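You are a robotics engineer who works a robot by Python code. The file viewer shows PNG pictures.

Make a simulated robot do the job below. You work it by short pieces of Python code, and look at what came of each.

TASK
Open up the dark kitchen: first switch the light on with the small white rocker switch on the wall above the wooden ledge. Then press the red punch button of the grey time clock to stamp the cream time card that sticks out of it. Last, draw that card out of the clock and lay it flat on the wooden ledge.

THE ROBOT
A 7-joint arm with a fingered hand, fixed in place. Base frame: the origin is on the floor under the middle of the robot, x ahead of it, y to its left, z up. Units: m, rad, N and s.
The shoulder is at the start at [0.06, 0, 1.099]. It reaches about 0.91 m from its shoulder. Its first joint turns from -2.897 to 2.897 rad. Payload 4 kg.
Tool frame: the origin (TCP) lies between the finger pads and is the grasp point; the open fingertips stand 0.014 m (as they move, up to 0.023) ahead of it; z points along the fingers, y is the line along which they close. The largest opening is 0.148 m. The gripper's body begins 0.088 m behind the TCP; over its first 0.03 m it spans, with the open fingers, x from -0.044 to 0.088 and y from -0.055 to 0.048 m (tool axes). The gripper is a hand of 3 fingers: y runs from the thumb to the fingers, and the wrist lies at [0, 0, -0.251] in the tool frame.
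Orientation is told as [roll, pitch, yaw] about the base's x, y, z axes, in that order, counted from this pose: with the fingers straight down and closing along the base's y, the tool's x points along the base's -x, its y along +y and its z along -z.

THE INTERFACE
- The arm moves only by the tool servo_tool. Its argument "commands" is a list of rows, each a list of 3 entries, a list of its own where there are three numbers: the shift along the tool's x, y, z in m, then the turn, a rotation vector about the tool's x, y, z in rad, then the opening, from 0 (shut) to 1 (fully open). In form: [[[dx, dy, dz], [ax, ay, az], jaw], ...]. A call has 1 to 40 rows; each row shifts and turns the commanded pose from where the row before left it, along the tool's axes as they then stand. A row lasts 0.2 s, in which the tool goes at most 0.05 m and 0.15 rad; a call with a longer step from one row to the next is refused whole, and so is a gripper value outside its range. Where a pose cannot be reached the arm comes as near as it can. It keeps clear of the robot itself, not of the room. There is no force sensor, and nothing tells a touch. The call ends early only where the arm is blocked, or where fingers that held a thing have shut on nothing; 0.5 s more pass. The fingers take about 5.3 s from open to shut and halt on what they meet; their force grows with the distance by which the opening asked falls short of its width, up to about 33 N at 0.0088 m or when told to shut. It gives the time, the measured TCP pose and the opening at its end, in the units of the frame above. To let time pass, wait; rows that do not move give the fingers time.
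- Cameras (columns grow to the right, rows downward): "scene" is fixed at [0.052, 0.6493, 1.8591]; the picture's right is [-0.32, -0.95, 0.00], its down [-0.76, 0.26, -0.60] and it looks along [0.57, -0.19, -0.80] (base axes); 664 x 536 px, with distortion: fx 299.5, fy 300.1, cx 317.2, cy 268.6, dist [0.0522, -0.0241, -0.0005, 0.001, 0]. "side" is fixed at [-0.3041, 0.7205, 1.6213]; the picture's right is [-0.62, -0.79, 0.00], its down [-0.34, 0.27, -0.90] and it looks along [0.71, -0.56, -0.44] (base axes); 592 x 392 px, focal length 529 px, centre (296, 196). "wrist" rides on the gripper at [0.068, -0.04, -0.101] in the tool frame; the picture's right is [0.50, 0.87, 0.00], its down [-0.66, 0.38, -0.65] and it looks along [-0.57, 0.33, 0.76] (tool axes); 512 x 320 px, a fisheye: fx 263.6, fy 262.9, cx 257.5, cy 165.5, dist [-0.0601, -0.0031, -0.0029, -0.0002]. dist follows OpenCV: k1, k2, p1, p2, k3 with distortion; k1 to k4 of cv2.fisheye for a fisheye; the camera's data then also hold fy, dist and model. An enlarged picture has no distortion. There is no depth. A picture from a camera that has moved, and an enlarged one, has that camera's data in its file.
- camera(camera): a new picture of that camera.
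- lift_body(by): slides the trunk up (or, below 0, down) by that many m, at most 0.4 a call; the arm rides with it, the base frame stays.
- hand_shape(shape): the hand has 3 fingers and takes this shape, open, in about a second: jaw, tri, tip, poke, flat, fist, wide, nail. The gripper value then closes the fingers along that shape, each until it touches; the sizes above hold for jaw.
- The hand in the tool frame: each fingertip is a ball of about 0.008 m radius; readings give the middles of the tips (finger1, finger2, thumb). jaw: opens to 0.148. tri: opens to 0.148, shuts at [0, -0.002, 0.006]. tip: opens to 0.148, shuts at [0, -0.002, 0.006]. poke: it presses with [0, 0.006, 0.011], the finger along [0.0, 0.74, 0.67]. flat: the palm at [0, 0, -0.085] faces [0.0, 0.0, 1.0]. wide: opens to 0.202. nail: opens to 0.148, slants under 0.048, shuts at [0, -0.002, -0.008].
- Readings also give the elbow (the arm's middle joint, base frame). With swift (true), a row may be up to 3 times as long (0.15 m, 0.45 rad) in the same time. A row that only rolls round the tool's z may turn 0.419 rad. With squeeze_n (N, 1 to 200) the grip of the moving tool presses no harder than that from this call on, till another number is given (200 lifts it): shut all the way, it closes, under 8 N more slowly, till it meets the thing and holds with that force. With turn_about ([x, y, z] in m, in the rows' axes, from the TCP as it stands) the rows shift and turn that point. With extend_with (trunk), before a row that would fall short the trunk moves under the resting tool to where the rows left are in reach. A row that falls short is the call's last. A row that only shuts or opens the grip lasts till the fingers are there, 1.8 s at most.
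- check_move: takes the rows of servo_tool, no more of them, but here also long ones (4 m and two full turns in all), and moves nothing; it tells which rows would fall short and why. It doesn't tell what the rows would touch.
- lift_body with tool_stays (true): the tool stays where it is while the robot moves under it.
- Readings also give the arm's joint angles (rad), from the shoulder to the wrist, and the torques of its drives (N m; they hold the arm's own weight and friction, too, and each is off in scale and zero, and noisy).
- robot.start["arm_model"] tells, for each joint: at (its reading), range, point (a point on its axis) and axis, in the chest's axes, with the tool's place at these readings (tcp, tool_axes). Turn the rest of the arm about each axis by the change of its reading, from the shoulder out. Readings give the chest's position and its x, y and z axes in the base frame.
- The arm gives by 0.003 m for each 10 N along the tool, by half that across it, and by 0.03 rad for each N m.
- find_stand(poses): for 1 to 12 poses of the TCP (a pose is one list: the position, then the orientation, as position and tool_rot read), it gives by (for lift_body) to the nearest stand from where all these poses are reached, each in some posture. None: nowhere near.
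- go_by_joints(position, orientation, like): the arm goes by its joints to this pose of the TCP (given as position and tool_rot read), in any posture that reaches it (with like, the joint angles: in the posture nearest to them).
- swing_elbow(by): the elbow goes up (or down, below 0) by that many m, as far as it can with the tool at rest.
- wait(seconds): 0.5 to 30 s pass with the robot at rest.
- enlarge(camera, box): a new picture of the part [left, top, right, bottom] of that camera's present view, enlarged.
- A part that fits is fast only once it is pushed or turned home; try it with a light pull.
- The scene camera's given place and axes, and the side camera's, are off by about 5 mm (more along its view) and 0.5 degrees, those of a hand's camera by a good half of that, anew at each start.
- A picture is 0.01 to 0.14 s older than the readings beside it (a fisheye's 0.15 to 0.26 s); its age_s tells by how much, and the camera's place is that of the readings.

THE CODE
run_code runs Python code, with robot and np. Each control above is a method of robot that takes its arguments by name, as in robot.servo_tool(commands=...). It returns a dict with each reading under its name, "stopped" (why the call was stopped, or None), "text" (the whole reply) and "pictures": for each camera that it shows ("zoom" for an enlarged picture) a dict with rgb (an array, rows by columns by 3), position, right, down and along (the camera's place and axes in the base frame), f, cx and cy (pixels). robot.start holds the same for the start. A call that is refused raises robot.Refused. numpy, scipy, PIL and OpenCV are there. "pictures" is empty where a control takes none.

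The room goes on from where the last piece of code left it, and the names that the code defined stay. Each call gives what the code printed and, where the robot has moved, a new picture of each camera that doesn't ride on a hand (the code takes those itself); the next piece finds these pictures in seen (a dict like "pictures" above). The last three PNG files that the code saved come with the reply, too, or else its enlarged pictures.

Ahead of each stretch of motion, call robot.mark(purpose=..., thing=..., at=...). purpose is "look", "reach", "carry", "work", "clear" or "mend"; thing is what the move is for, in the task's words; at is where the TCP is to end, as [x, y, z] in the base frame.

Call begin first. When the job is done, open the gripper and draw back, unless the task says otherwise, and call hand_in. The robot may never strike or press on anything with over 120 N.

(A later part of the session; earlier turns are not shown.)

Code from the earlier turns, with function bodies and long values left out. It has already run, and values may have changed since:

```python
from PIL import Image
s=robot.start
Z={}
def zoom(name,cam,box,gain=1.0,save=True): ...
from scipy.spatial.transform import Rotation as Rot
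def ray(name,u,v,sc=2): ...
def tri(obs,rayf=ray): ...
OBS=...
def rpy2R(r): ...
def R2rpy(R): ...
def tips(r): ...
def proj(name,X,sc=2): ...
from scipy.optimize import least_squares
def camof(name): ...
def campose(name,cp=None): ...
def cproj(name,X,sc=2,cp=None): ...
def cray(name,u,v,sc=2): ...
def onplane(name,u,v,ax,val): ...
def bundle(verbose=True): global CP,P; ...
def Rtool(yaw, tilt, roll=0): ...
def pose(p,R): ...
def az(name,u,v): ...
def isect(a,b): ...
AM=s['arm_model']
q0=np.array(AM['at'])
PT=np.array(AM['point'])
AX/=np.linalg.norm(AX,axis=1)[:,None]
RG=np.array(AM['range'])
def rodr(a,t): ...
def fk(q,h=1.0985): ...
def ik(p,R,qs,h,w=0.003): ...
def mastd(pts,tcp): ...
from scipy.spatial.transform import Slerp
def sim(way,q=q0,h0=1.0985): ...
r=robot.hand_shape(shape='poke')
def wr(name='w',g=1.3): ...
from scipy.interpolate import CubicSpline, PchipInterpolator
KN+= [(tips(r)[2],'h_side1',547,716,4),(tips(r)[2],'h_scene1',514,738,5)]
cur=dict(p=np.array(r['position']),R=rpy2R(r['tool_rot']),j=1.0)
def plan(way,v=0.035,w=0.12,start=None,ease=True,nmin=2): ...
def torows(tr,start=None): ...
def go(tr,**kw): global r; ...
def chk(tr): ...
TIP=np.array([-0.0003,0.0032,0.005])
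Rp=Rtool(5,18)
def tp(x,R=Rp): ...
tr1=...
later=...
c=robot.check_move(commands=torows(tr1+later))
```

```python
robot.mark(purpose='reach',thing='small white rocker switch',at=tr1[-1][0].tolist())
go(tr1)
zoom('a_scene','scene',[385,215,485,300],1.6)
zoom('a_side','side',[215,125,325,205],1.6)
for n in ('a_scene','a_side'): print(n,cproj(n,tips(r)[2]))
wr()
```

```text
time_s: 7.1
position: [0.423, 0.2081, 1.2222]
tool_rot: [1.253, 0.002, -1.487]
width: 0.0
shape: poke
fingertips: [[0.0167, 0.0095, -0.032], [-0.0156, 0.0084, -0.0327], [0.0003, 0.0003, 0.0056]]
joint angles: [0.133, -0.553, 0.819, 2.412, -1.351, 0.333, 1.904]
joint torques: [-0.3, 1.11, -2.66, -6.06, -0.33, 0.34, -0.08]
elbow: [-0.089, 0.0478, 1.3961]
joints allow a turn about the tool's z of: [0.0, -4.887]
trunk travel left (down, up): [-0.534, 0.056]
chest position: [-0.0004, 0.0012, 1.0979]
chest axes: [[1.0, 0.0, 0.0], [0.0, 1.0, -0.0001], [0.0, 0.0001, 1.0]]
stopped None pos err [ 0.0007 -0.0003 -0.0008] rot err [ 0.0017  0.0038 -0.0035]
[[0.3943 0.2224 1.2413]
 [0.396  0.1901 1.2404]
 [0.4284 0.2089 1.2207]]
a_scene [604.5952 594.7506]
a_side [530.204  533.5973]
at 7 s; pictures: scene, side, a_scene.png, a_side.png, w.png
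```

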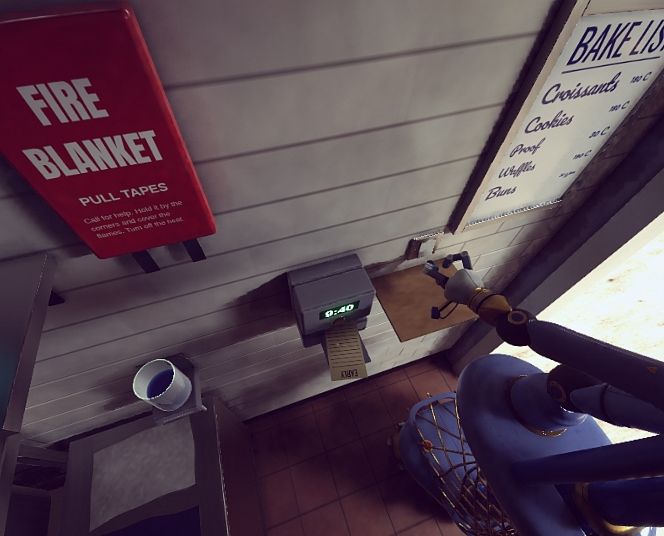

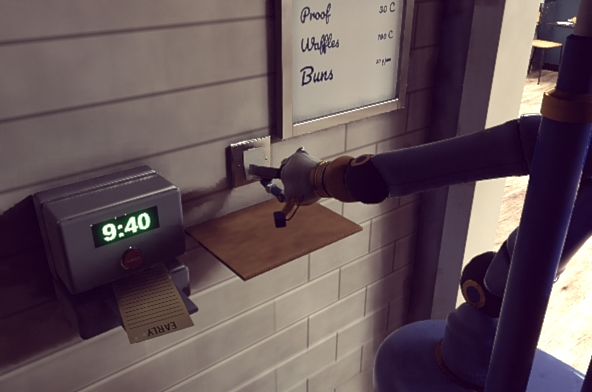

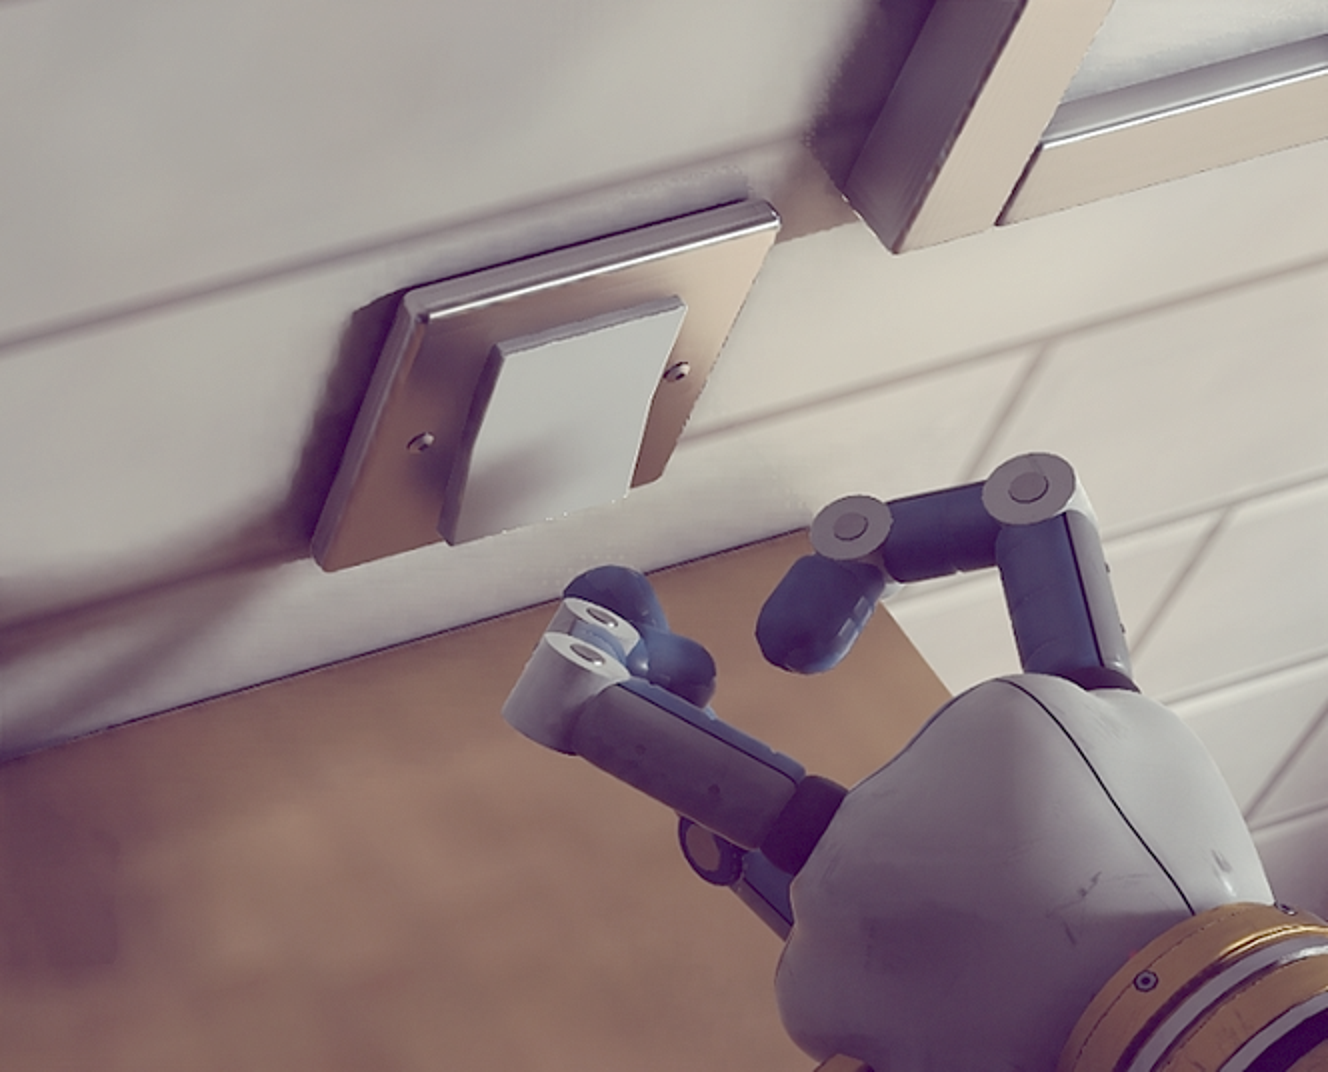

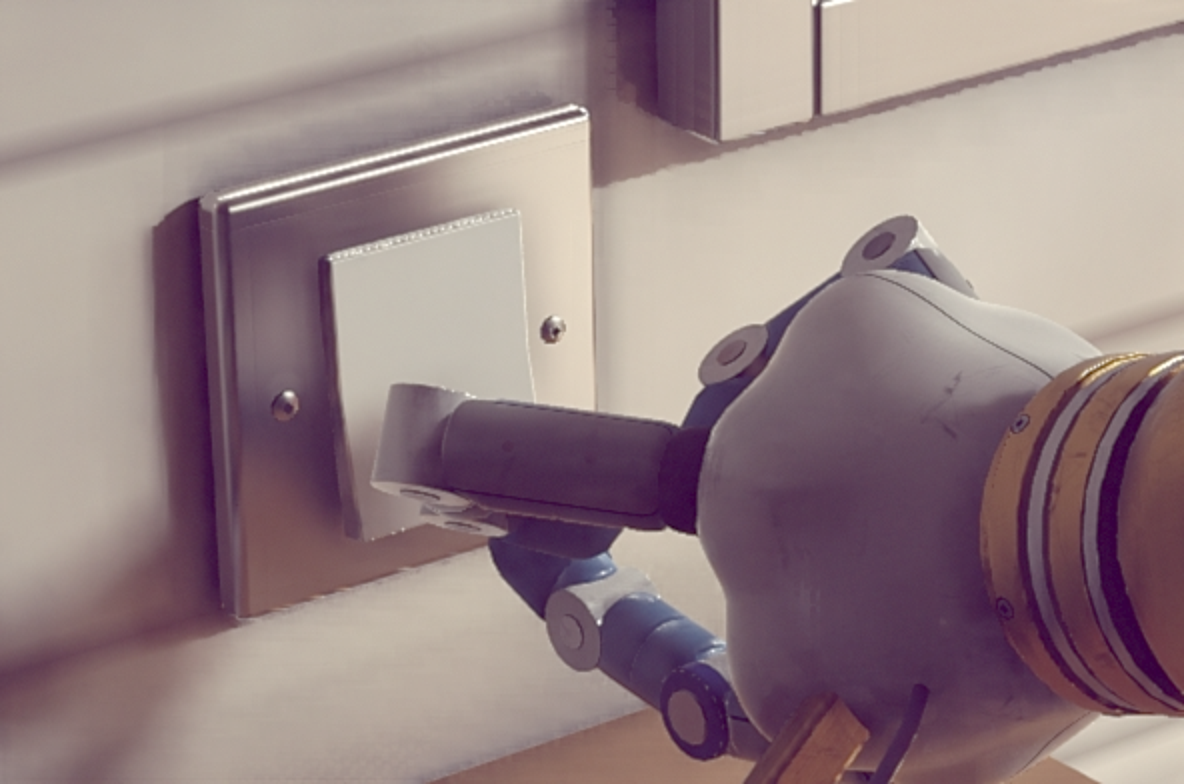

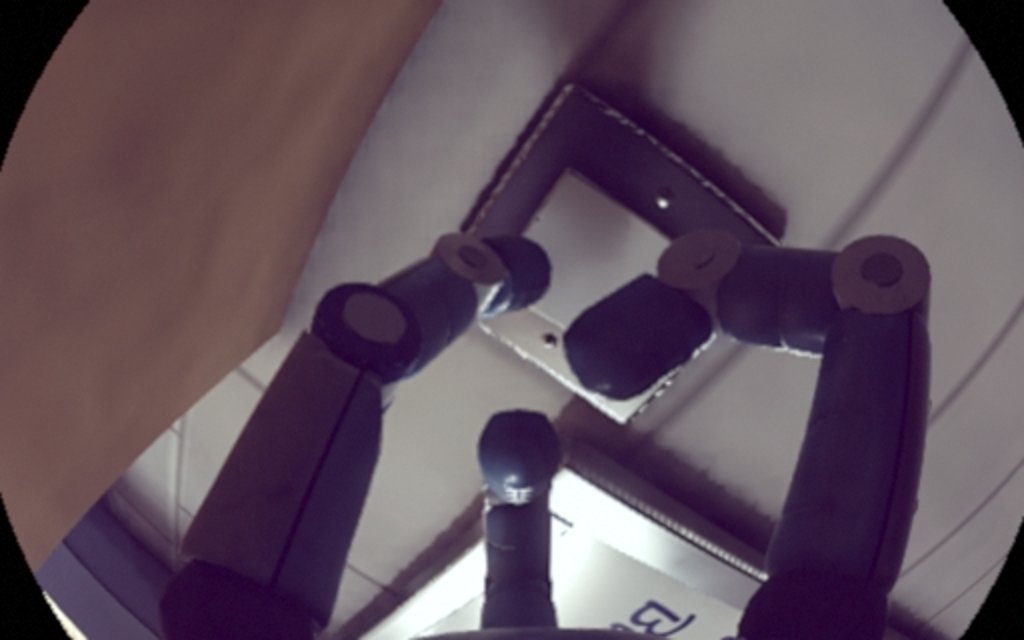

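```python
zoom('a_w','wrist',[220,30,400,220],1.8)
TIP=np.array([0.0003,0.0003,0.0056])
zz=1.2250
tr=[(tp([x,.2086,z]),Rp,1.) for x,z in [(.436,1.224),(.442,zz),(.446,zz),(.449,zz),(.4515,zz),(.4532,zz),(.4532,zz),(.4532,zz),(.448,zz),(.438,zz),(.428,zz)]]
robot.mark(purpose='work',thing='small white rocker switch',at=tr[5][0].tolist())
go(tr)
zoom('b_scene','scene',[385,215,485,300],1.2)
```

```text
time_s: 9.8
position: [0.4232, 0.2077, 1.2252]
tool_rot: [1.257, 0.001, -1.486]
width: 0.0
shape: poke
fingertips: [[0.0167, 0.0095, -0.032], [-0.0156, 0.0084, -0.0327], [0.0003, 0.0003, 0.0056]]
joint angles: [0.101, -0.543, 0.791, 2.41, -1.358, 0.346, 1.895]
joint torques: [0.2, 1.64, -2.18, -6.64, -0.24, 0.49, -0.01]
elbow: [-0.0887, 0.0415, 1.4021]
joints allow a turn about the tool's z of: [0.175, -4.887]
trunk travel left (down, up): [-0.534, 0.056]
chest position: [-0.0003, 0.0014, 1.098]
chest axes: [[1.0, 0.0, -0.0001], [0.0, 1.0, -0.0002], [0.0001, 0.0002, 1.0]]
stopped None pos err [ 0.0006 -0.0001 -0.0012] rot err [ 0.001  -0.0003 -0.0025]
[[0.3944 0.222  1.2441]
 [0.3961 0.1897 1.2433]
 [0.4286 0.2085 1.2238]]
at 10 s; pictures: scene, side, a_w.png, b_scene.png
```

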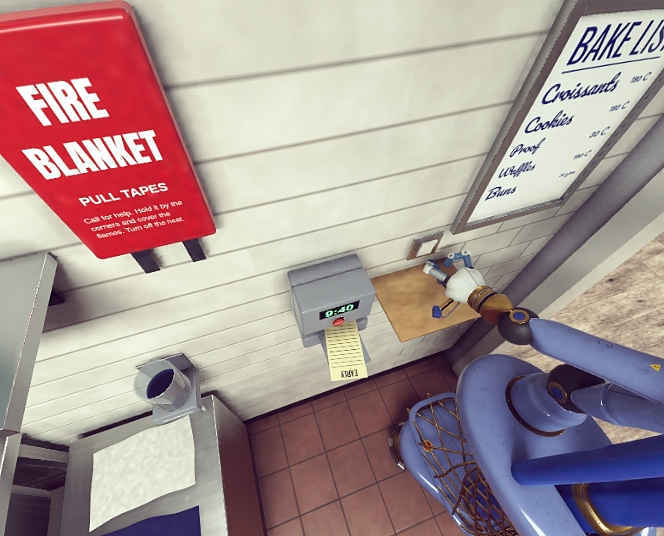

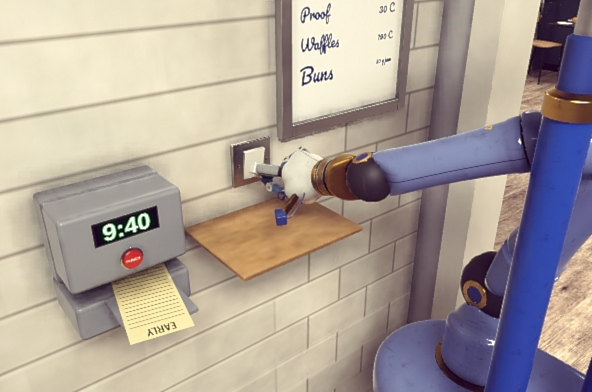

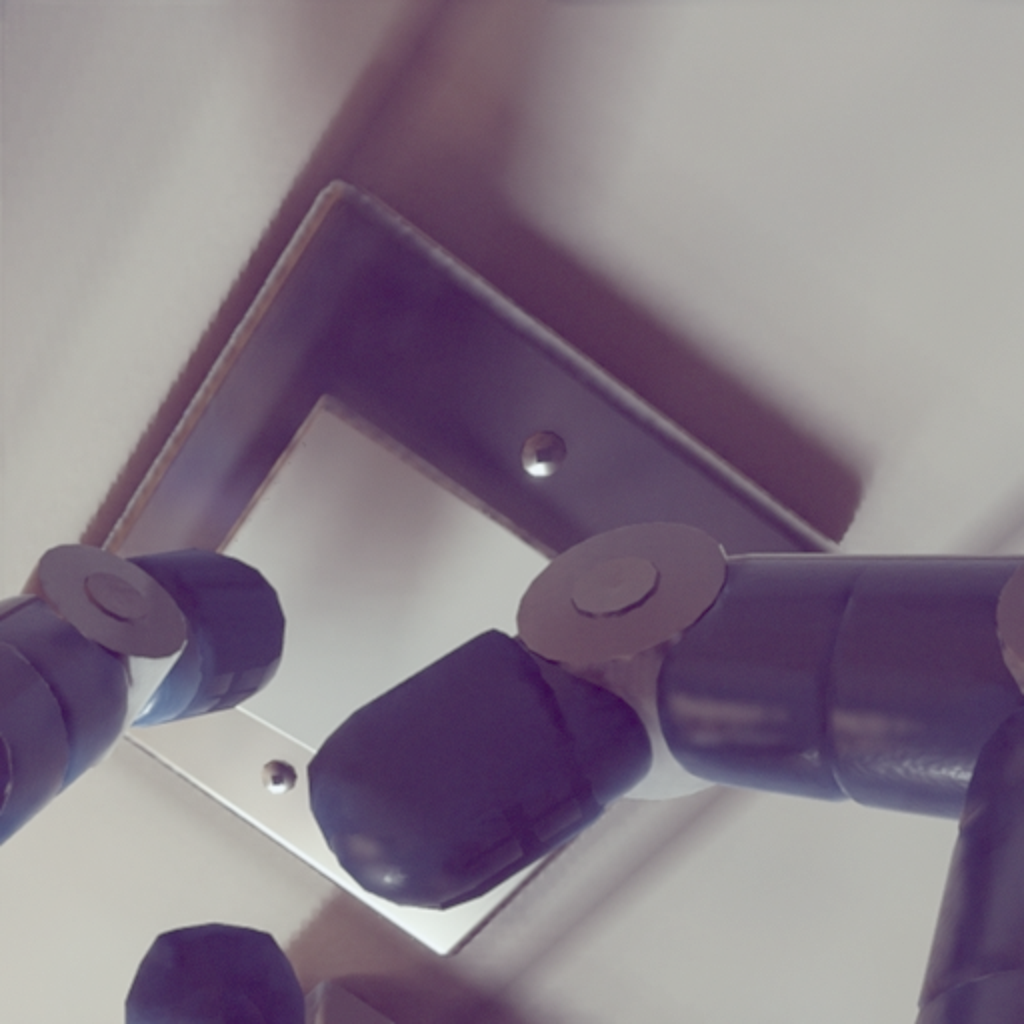

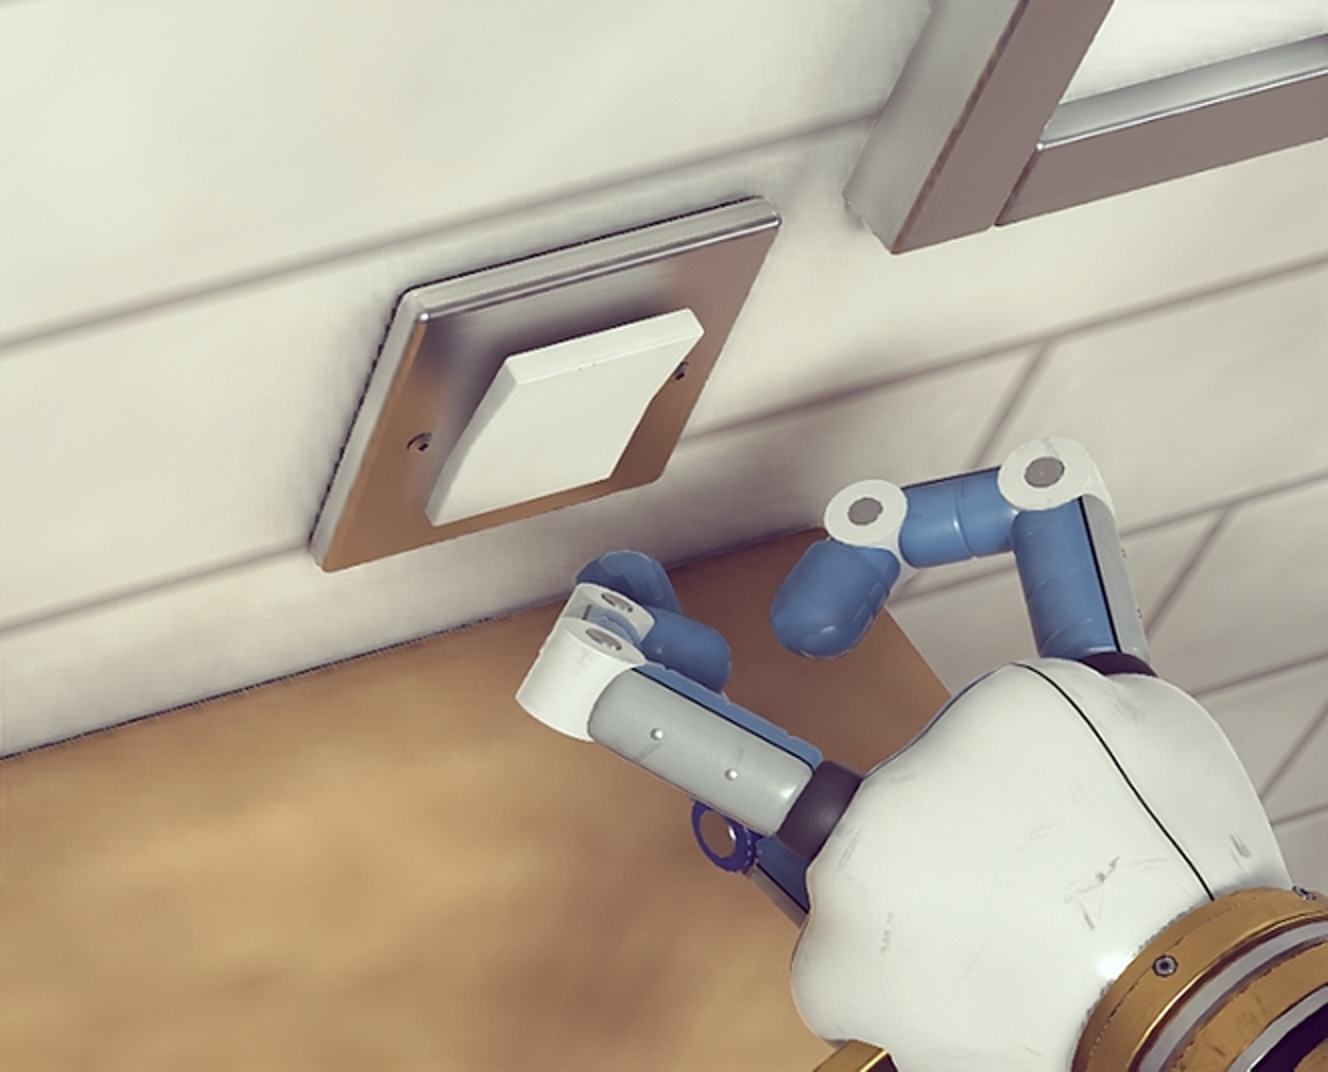

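```python
OBS['scrL'].append(('a_w',543,454));OBS['scrR'].append(('a_w',279,777));OBS['rBL'].append(('a_w',321,402))
bundle()
print(robot.check_move(commands=[[[0,0,0],[0,0,0.6],1]])['text'])
tr2=plan([(tp([.36,.27,1.222]),Rp,1),(tp([.315,.37,1.217]),Rp,1),(tp([.312,.46,1.21]),Rp,1),(tp([.322,.4976,1.204]),Rp,1)])
print(len(tr2));chk(tr2)
zoom('cd_scene2','scene',[295,295,395,390],1.0)
zoom('cd_side2','side',[70,235,220,355],1.0)
zoom('ck_side2','side',[20,160,220,350],1.0)
```

```text
cost 52.80573287713092 dof 81
[[-0.0013  0.0007 -0.007   0.0021 -0.0093 -0.0007]
 [ 0.0021  0.0016 -0.0064 -0.0021  0.005   0.003 ]
 [-0.0021  0.0022  0.0058 -0.003   0.0075 -0.0027]]
scrL [0.4649 0.2419 1.2436] [0.0007 0.0005 0.0005] [0.1, 0.2, 0.1, 0.2]
scrR [0.4651 0.1798 1.2436] [0.0006 0.0005 0.0005] [0.2, 0.1, 0.3, 0.3]
rTL [0.4618 0.2324 1.2713] [0.0006 0.0006 0.0005] [0.2, 0.1, 0.2]
rTR [0.4616 0.1893 1.2713] [0.0006 0.0005 0.0005] [0.1, 0.2, 0.1]
rBL [0.4546 0.2325 1.2165] [0.0007 0.0005 0.0005] [0.3, 0.3, 0.2, 0.4]
rBR [0.4548 0.1893 1.2167] [0.0007 0.0005 0.0005] [0.3, 0.3, 0.1]
lgBR [0.473  0.1024 1.1496] [0.0012 0.001  0.001 ] [0.8, 0.2, 0.6]
lgFR [0.2751 0.1009 1.1492] [0.0008 0.0009 0.0009] [0.5, 0.5, 0.2]
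lgFL [0.2736 0.3611 1.1499] [0.0012 0.0011 0.0011] [0.5, 0.5]
lgBL [0.4711 0.3608 1.1501] [0.0017 0.0012 0.001 ] [0.0, 0.0]
btn [0.3466 0.5027 1.2035] [0.0015 0.001  0.0015] [0.1, 0.1]
cdL [0.2376 0.5602 1.1521] [0.0014 0.0012 0.0015] [0.1, 0.1]
cdR [0.2196 0.4773 1.1519] [0.0012 0.0011 0.0014] [0.2, 0.2]
l1L [0.2668 0.5489 1.1522] [0.0014 0.0011 0.0014] [0.0, 0.0]
l1R [0.2511 0.4755 1.152 ] [0.0012 0.0011 0.0014] [0.0, 0.0]
l5L [0.3036 0.5412 1.1522] [0.0014 0.0011 0.0014] [0.1, 0.1]
l5R [0.2882 0.4677 1.152 ] [0.0013 0.001  0.0014] [0.0, 0.0]
l11L [0.3588 0.5293 1.1522] [0.0015 0.0011 0.0014] [0.2, 0.2]
l11R [0.3433 0.4559 1.1521] [0.0013 0.001  0.0014] [0.0, 0.0]
trayR [0.253  0.4537 1.1514] [0.0013 0.0011 0.0015] [0.1, 0.1]
dispBL [0.3513 0.5511 1.239 ] [0.0016 0.0011 0.0015] [0.0, 0.0]
h_side [4.0325 4.5224]
h_side [-0.5551  0.0146]
h_side [-3.3109  2.5534]
h_scene [7.5185 7.0548]
h_scene [ 0.0055 -1.2831]
t1_w [  6.3342 -12.0198]
t2_w [  9.4175 -16.5967]
t3_w [ -7.8919 -15.9418]
h_side1 [-0.3863 -4.4749]
h_scene1 [ 6.3677 -3.9097]
every row is in reach
fingertips at the last pose, as now bent (base frame): [[0.398, 0.214, 1.252], [0.393, 0.187, 1.234], [0.429, 0.209, 1.224]]
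12
every row is in reach
fingertips at the last pose, as now bent (base frame): [[0.289, 0.511, 1.224], [0.29, 0.479, 1.224], [0.323, 0.498, 1.203]]
at 10 s; pictures: scene, side, cd_scene2.png, cd_side2.png, ck_side2.png
```

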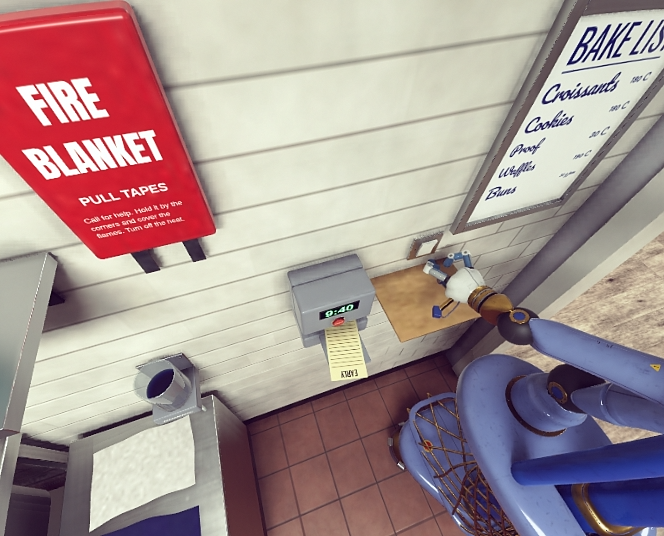

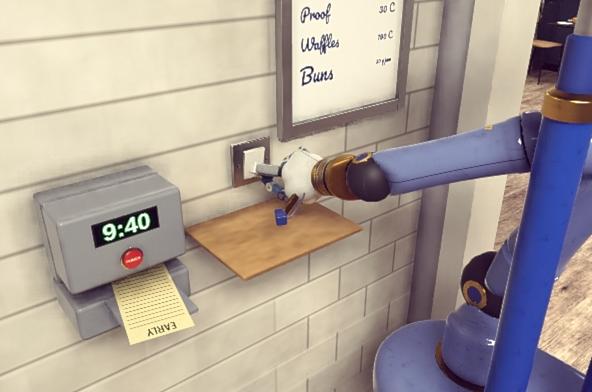

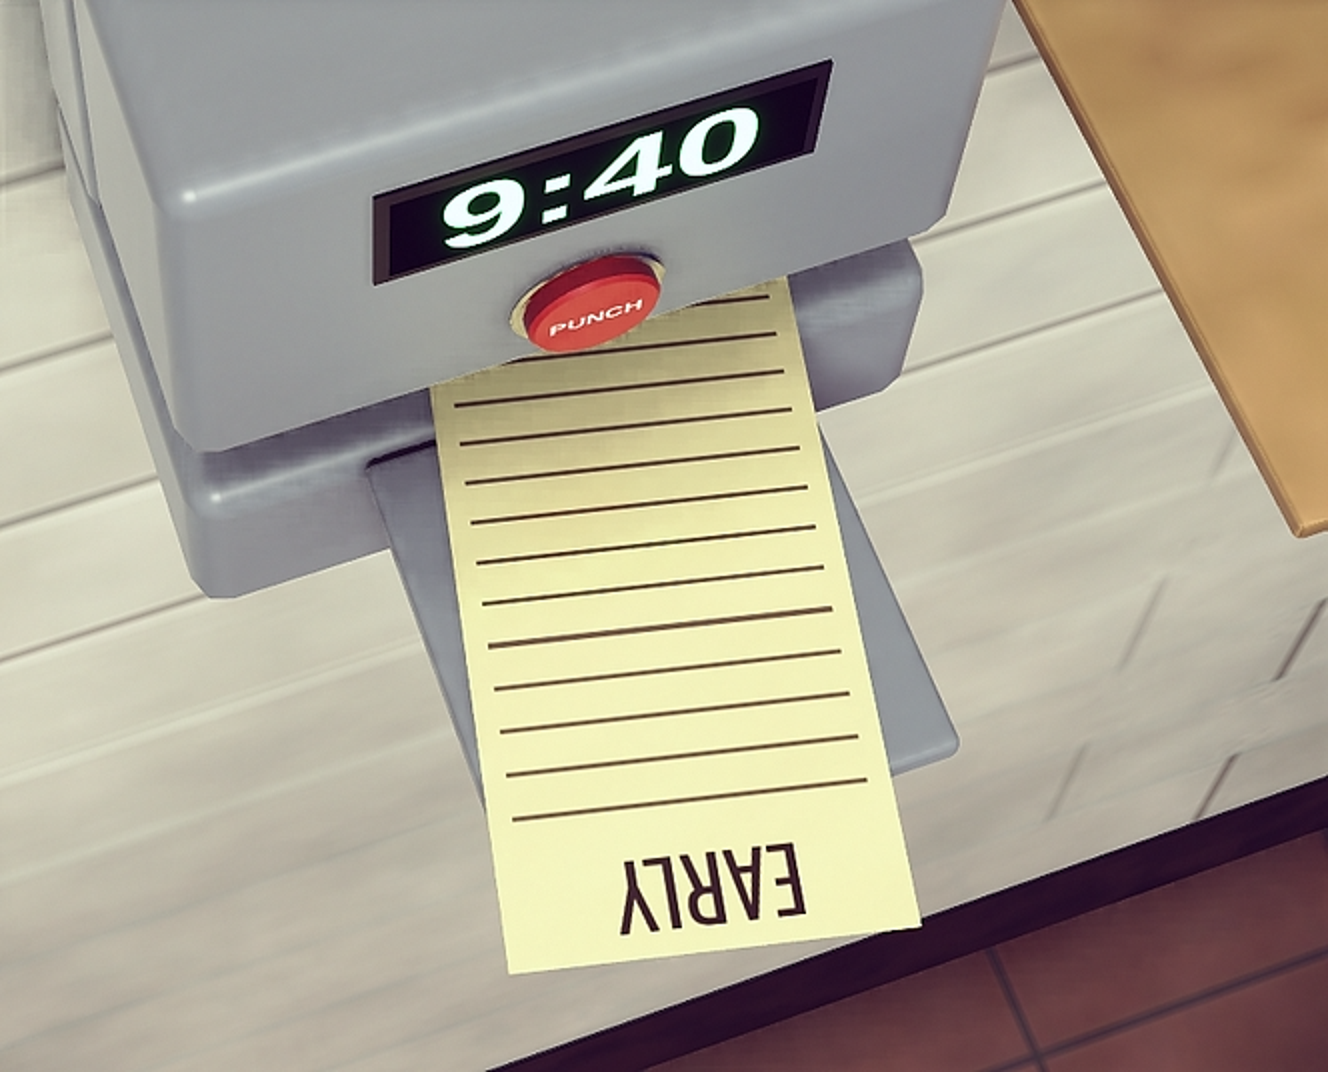

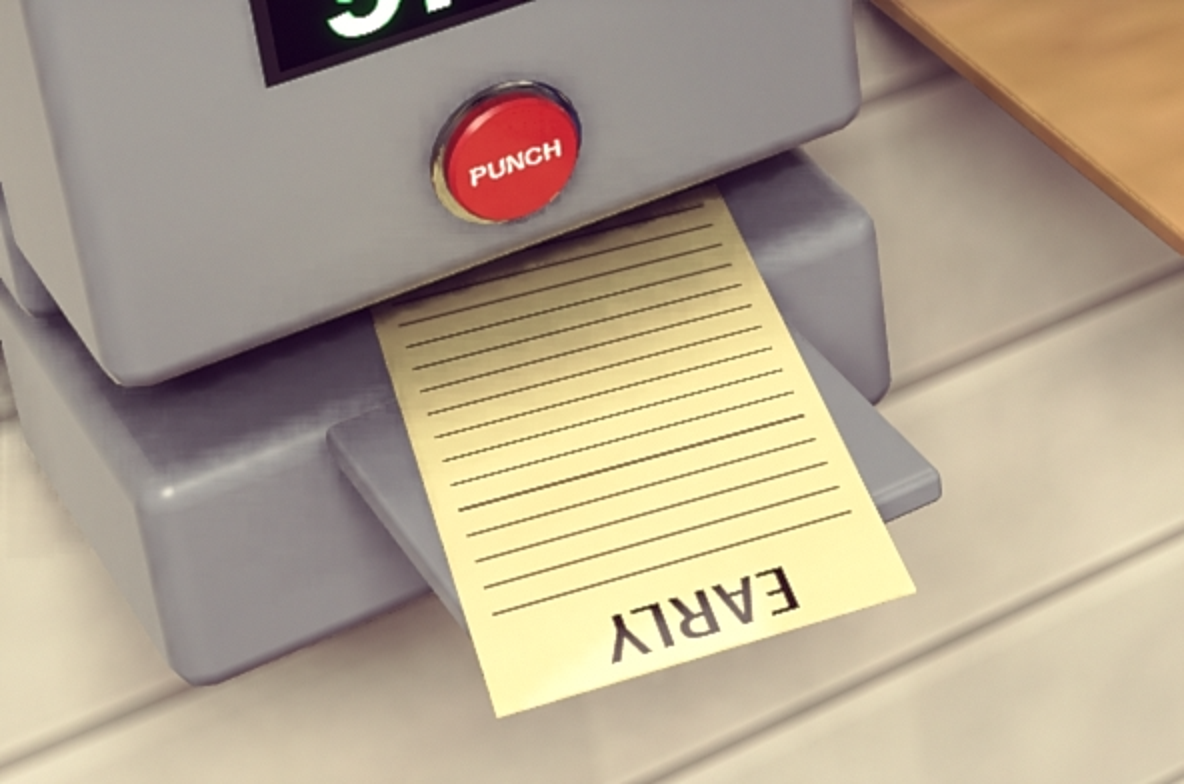

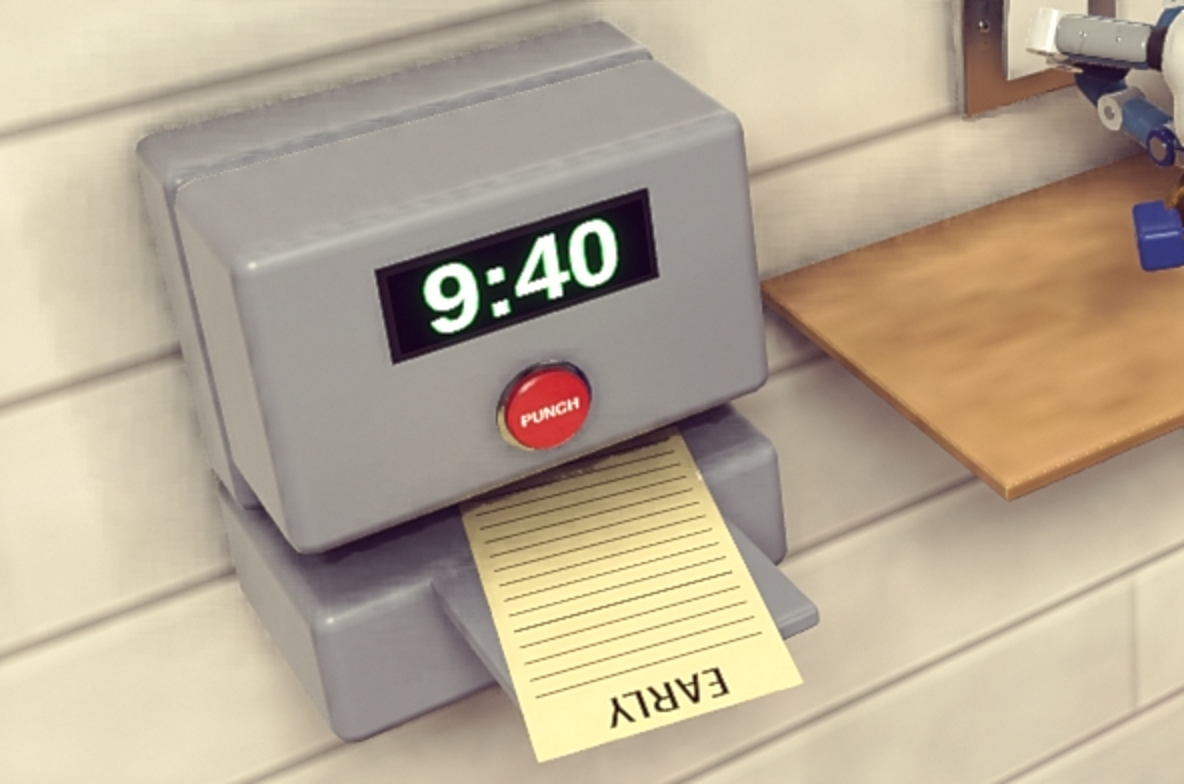

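```python
tr2=plan([(tp([.36,.27,1.222]),Rp,1),(tp([.318,.37,1.217]),Rp,1),(tp([.315,.46,1.21]),Rp,1),(tp([.322,.5015,1.2045]),Rp,1)])
robot.mark(purpose='reach',thing='red punch button',at=tr2[-1][0].tolist())
go(tr2)
zoom('c_scene','scene',[305,295,385,360],1.0)
zoom('c_side','side',[95,225,205,305],1.0)
for n in ('c_scene','c_side'): print(n,cproj(n,tips(r)[2]))
wr(g=1)
```

```text
time_s: 12.7
position: [0.3183, 0.5019, 1.2053]
tool_rot: [1.254, -0.002, -1.488]
width: 0.0
shape: poke
fingertips: [[0.0167, 0.0095, -0.032], [-0.0169, 0.0092, -0.0332], [0.0003, 0.0003, 0.0056]]
joint angles: [-0.846, 0.628, 1.004, 1.583, -1.723, 1.733, 1.981]
joint torques: [0.34, -14.71, 3.9, -5.04, -1.03, 0.45, -0.02]
elbow: [0.1781, 0.18, 1.3589]
joints allow a turn about the tool's z of: [1.047, -4.887]
trunk travel left (down, up): [-0.534, 0.056]
chest position: [-0.0003, 0.0014, 1.098]
chest axes: [[1.0, 0.0, -0.0002], [0.0, 1.0, -0.0001], [0.0002, 0.0001, 1.0]]
stopped None pos err [ 0.0017  0.0012 -0.0006] rot err [-0.0022  0.0025 -0.0045]
[[0.2896 0.5163 1.2243]
 [0.2911 0.4827 1.2244]
 [0.3237 0.5026 1.2038]]
c_scene [622.9385 595.2494]
c_side [494.0241 404.5502]
at 13 s; pictures: scene, side, c_scene.png, c_side.png, w.png
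```

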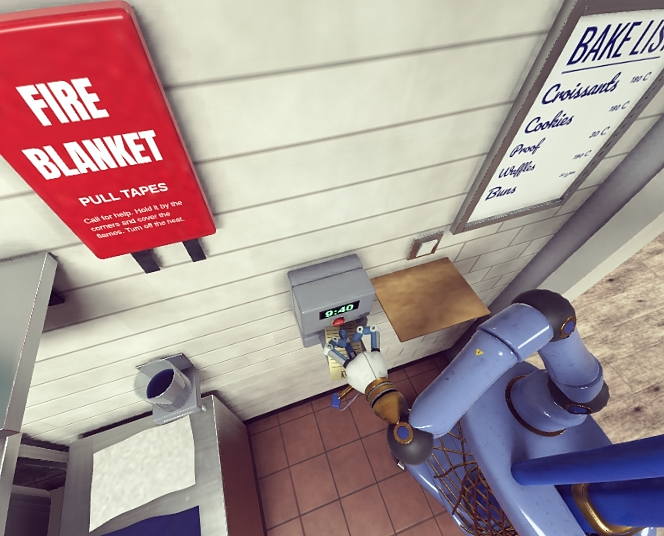

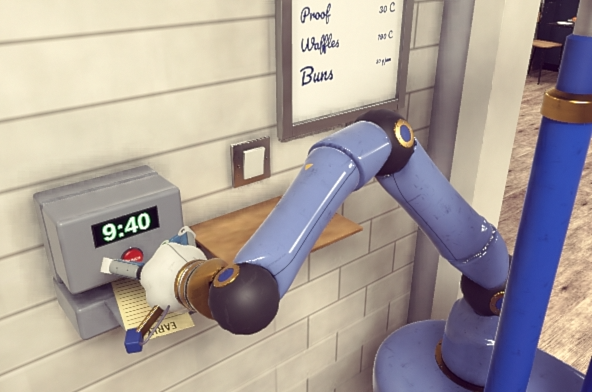

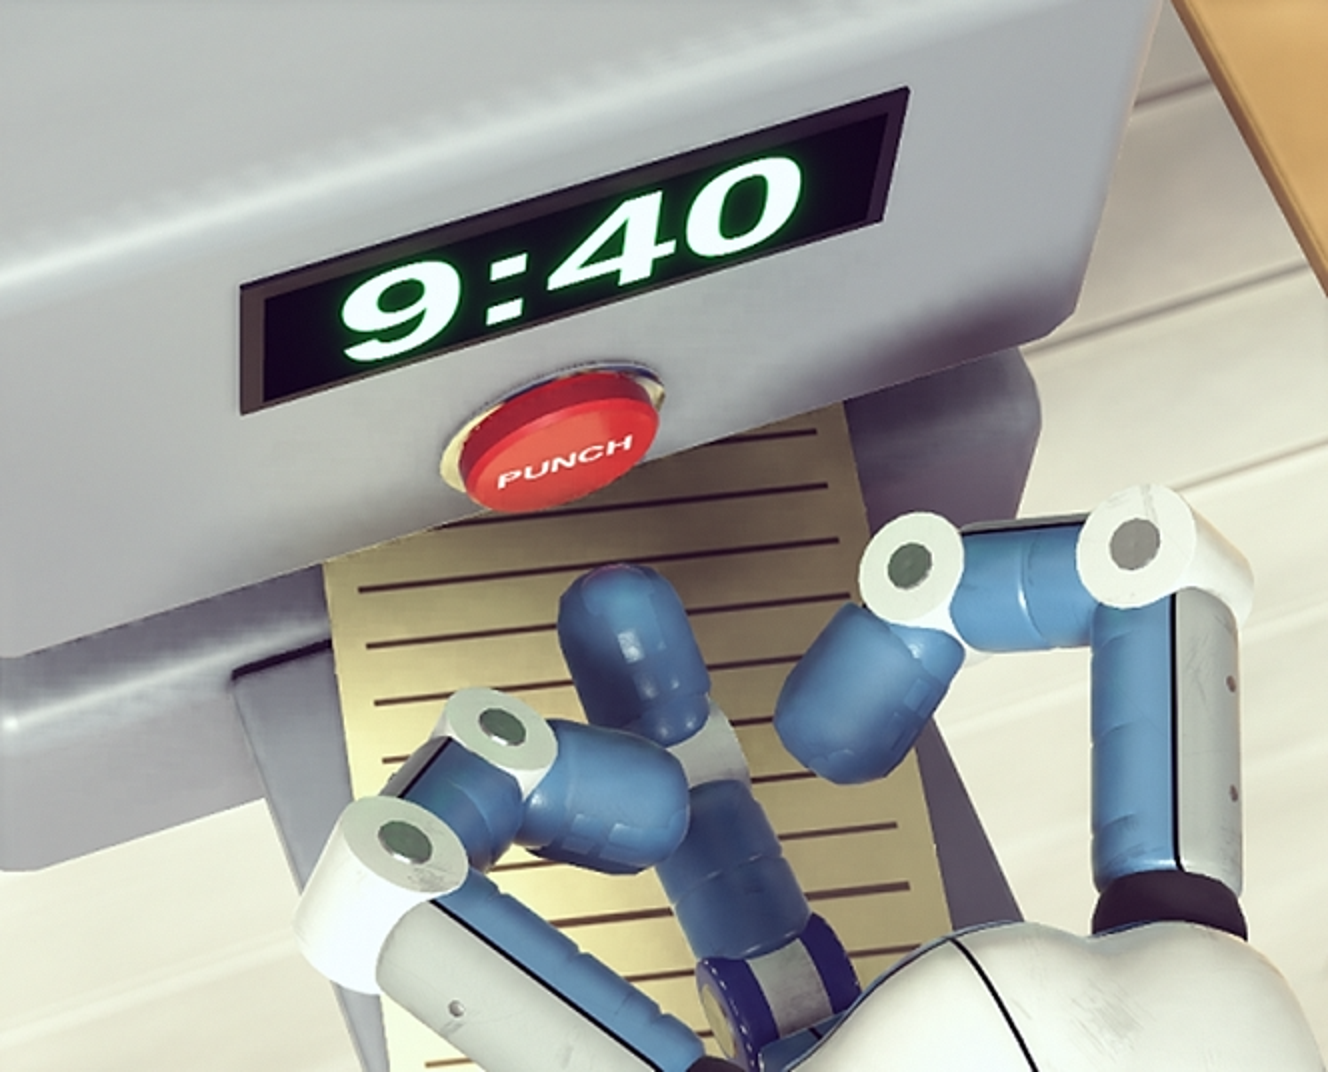

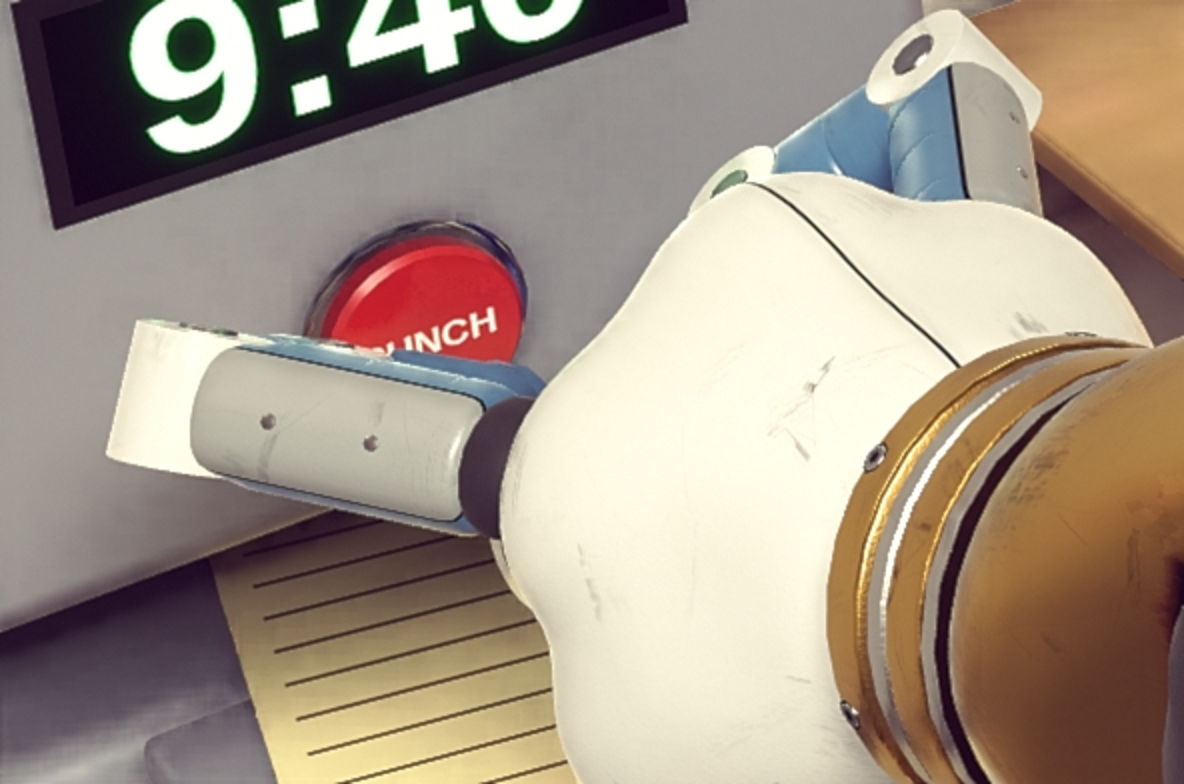

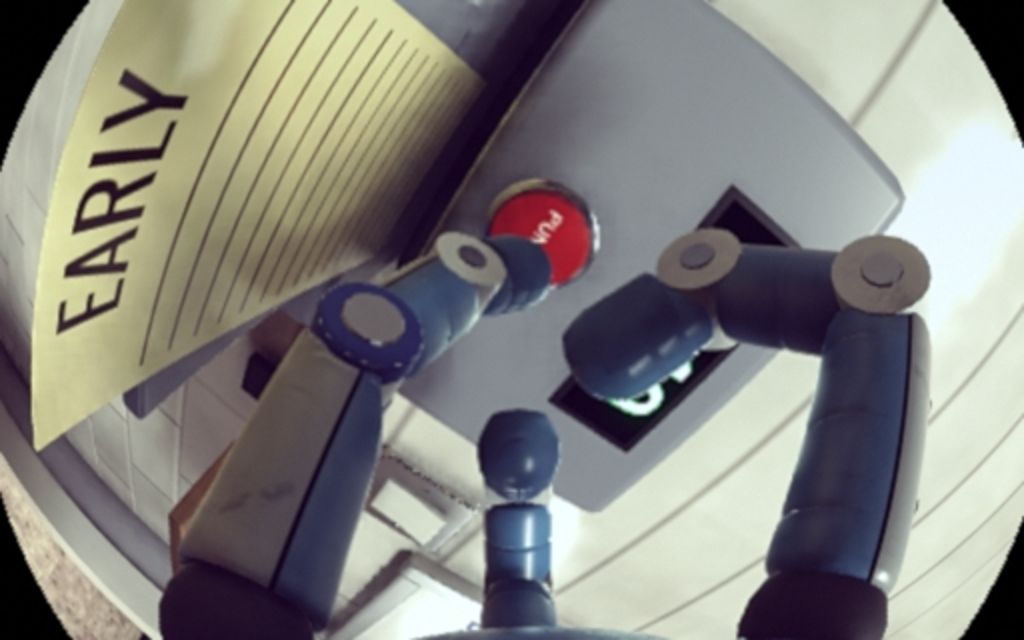

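```python
zoom('c_w1','wrist',[225,70,400,245],1.2)
zoom('c_w2','wrist',[5,120,125,240],1.2)
zoom('c_w3','wrist',[120,0,270,150],1.5)
for n,ks in (('c_w1',['btn','dispBL']),('c_w2',['cdR','l1R','l5R','trayR']),('c_w3',['l5L','l11L','l11R'])):
    print(n,{k:cproj(n,P[k]) for k in ks})
```

```text
c_w1 {'btn': array([235.5683, 363.846 ]), 'dispBL': array([793.1858, 184.8014])}
c_w2 {'cdR': array([ 92.9027, 829.1674]), 'l1R': array([693.497 , 528.0943]), 'l5R': array([983.0466, 408.1754]), 'trayR': array([696.5499, 644.1951])}
c_w3 {'l5L': array([580.6035, 249.3501]), 'l11L': array([768.7786, 427.4348]), 'l11R': array([472.458 , 958.3477])}
at 13 s; pictures: c_w1.png, c_w2.png, c_w3.png
```

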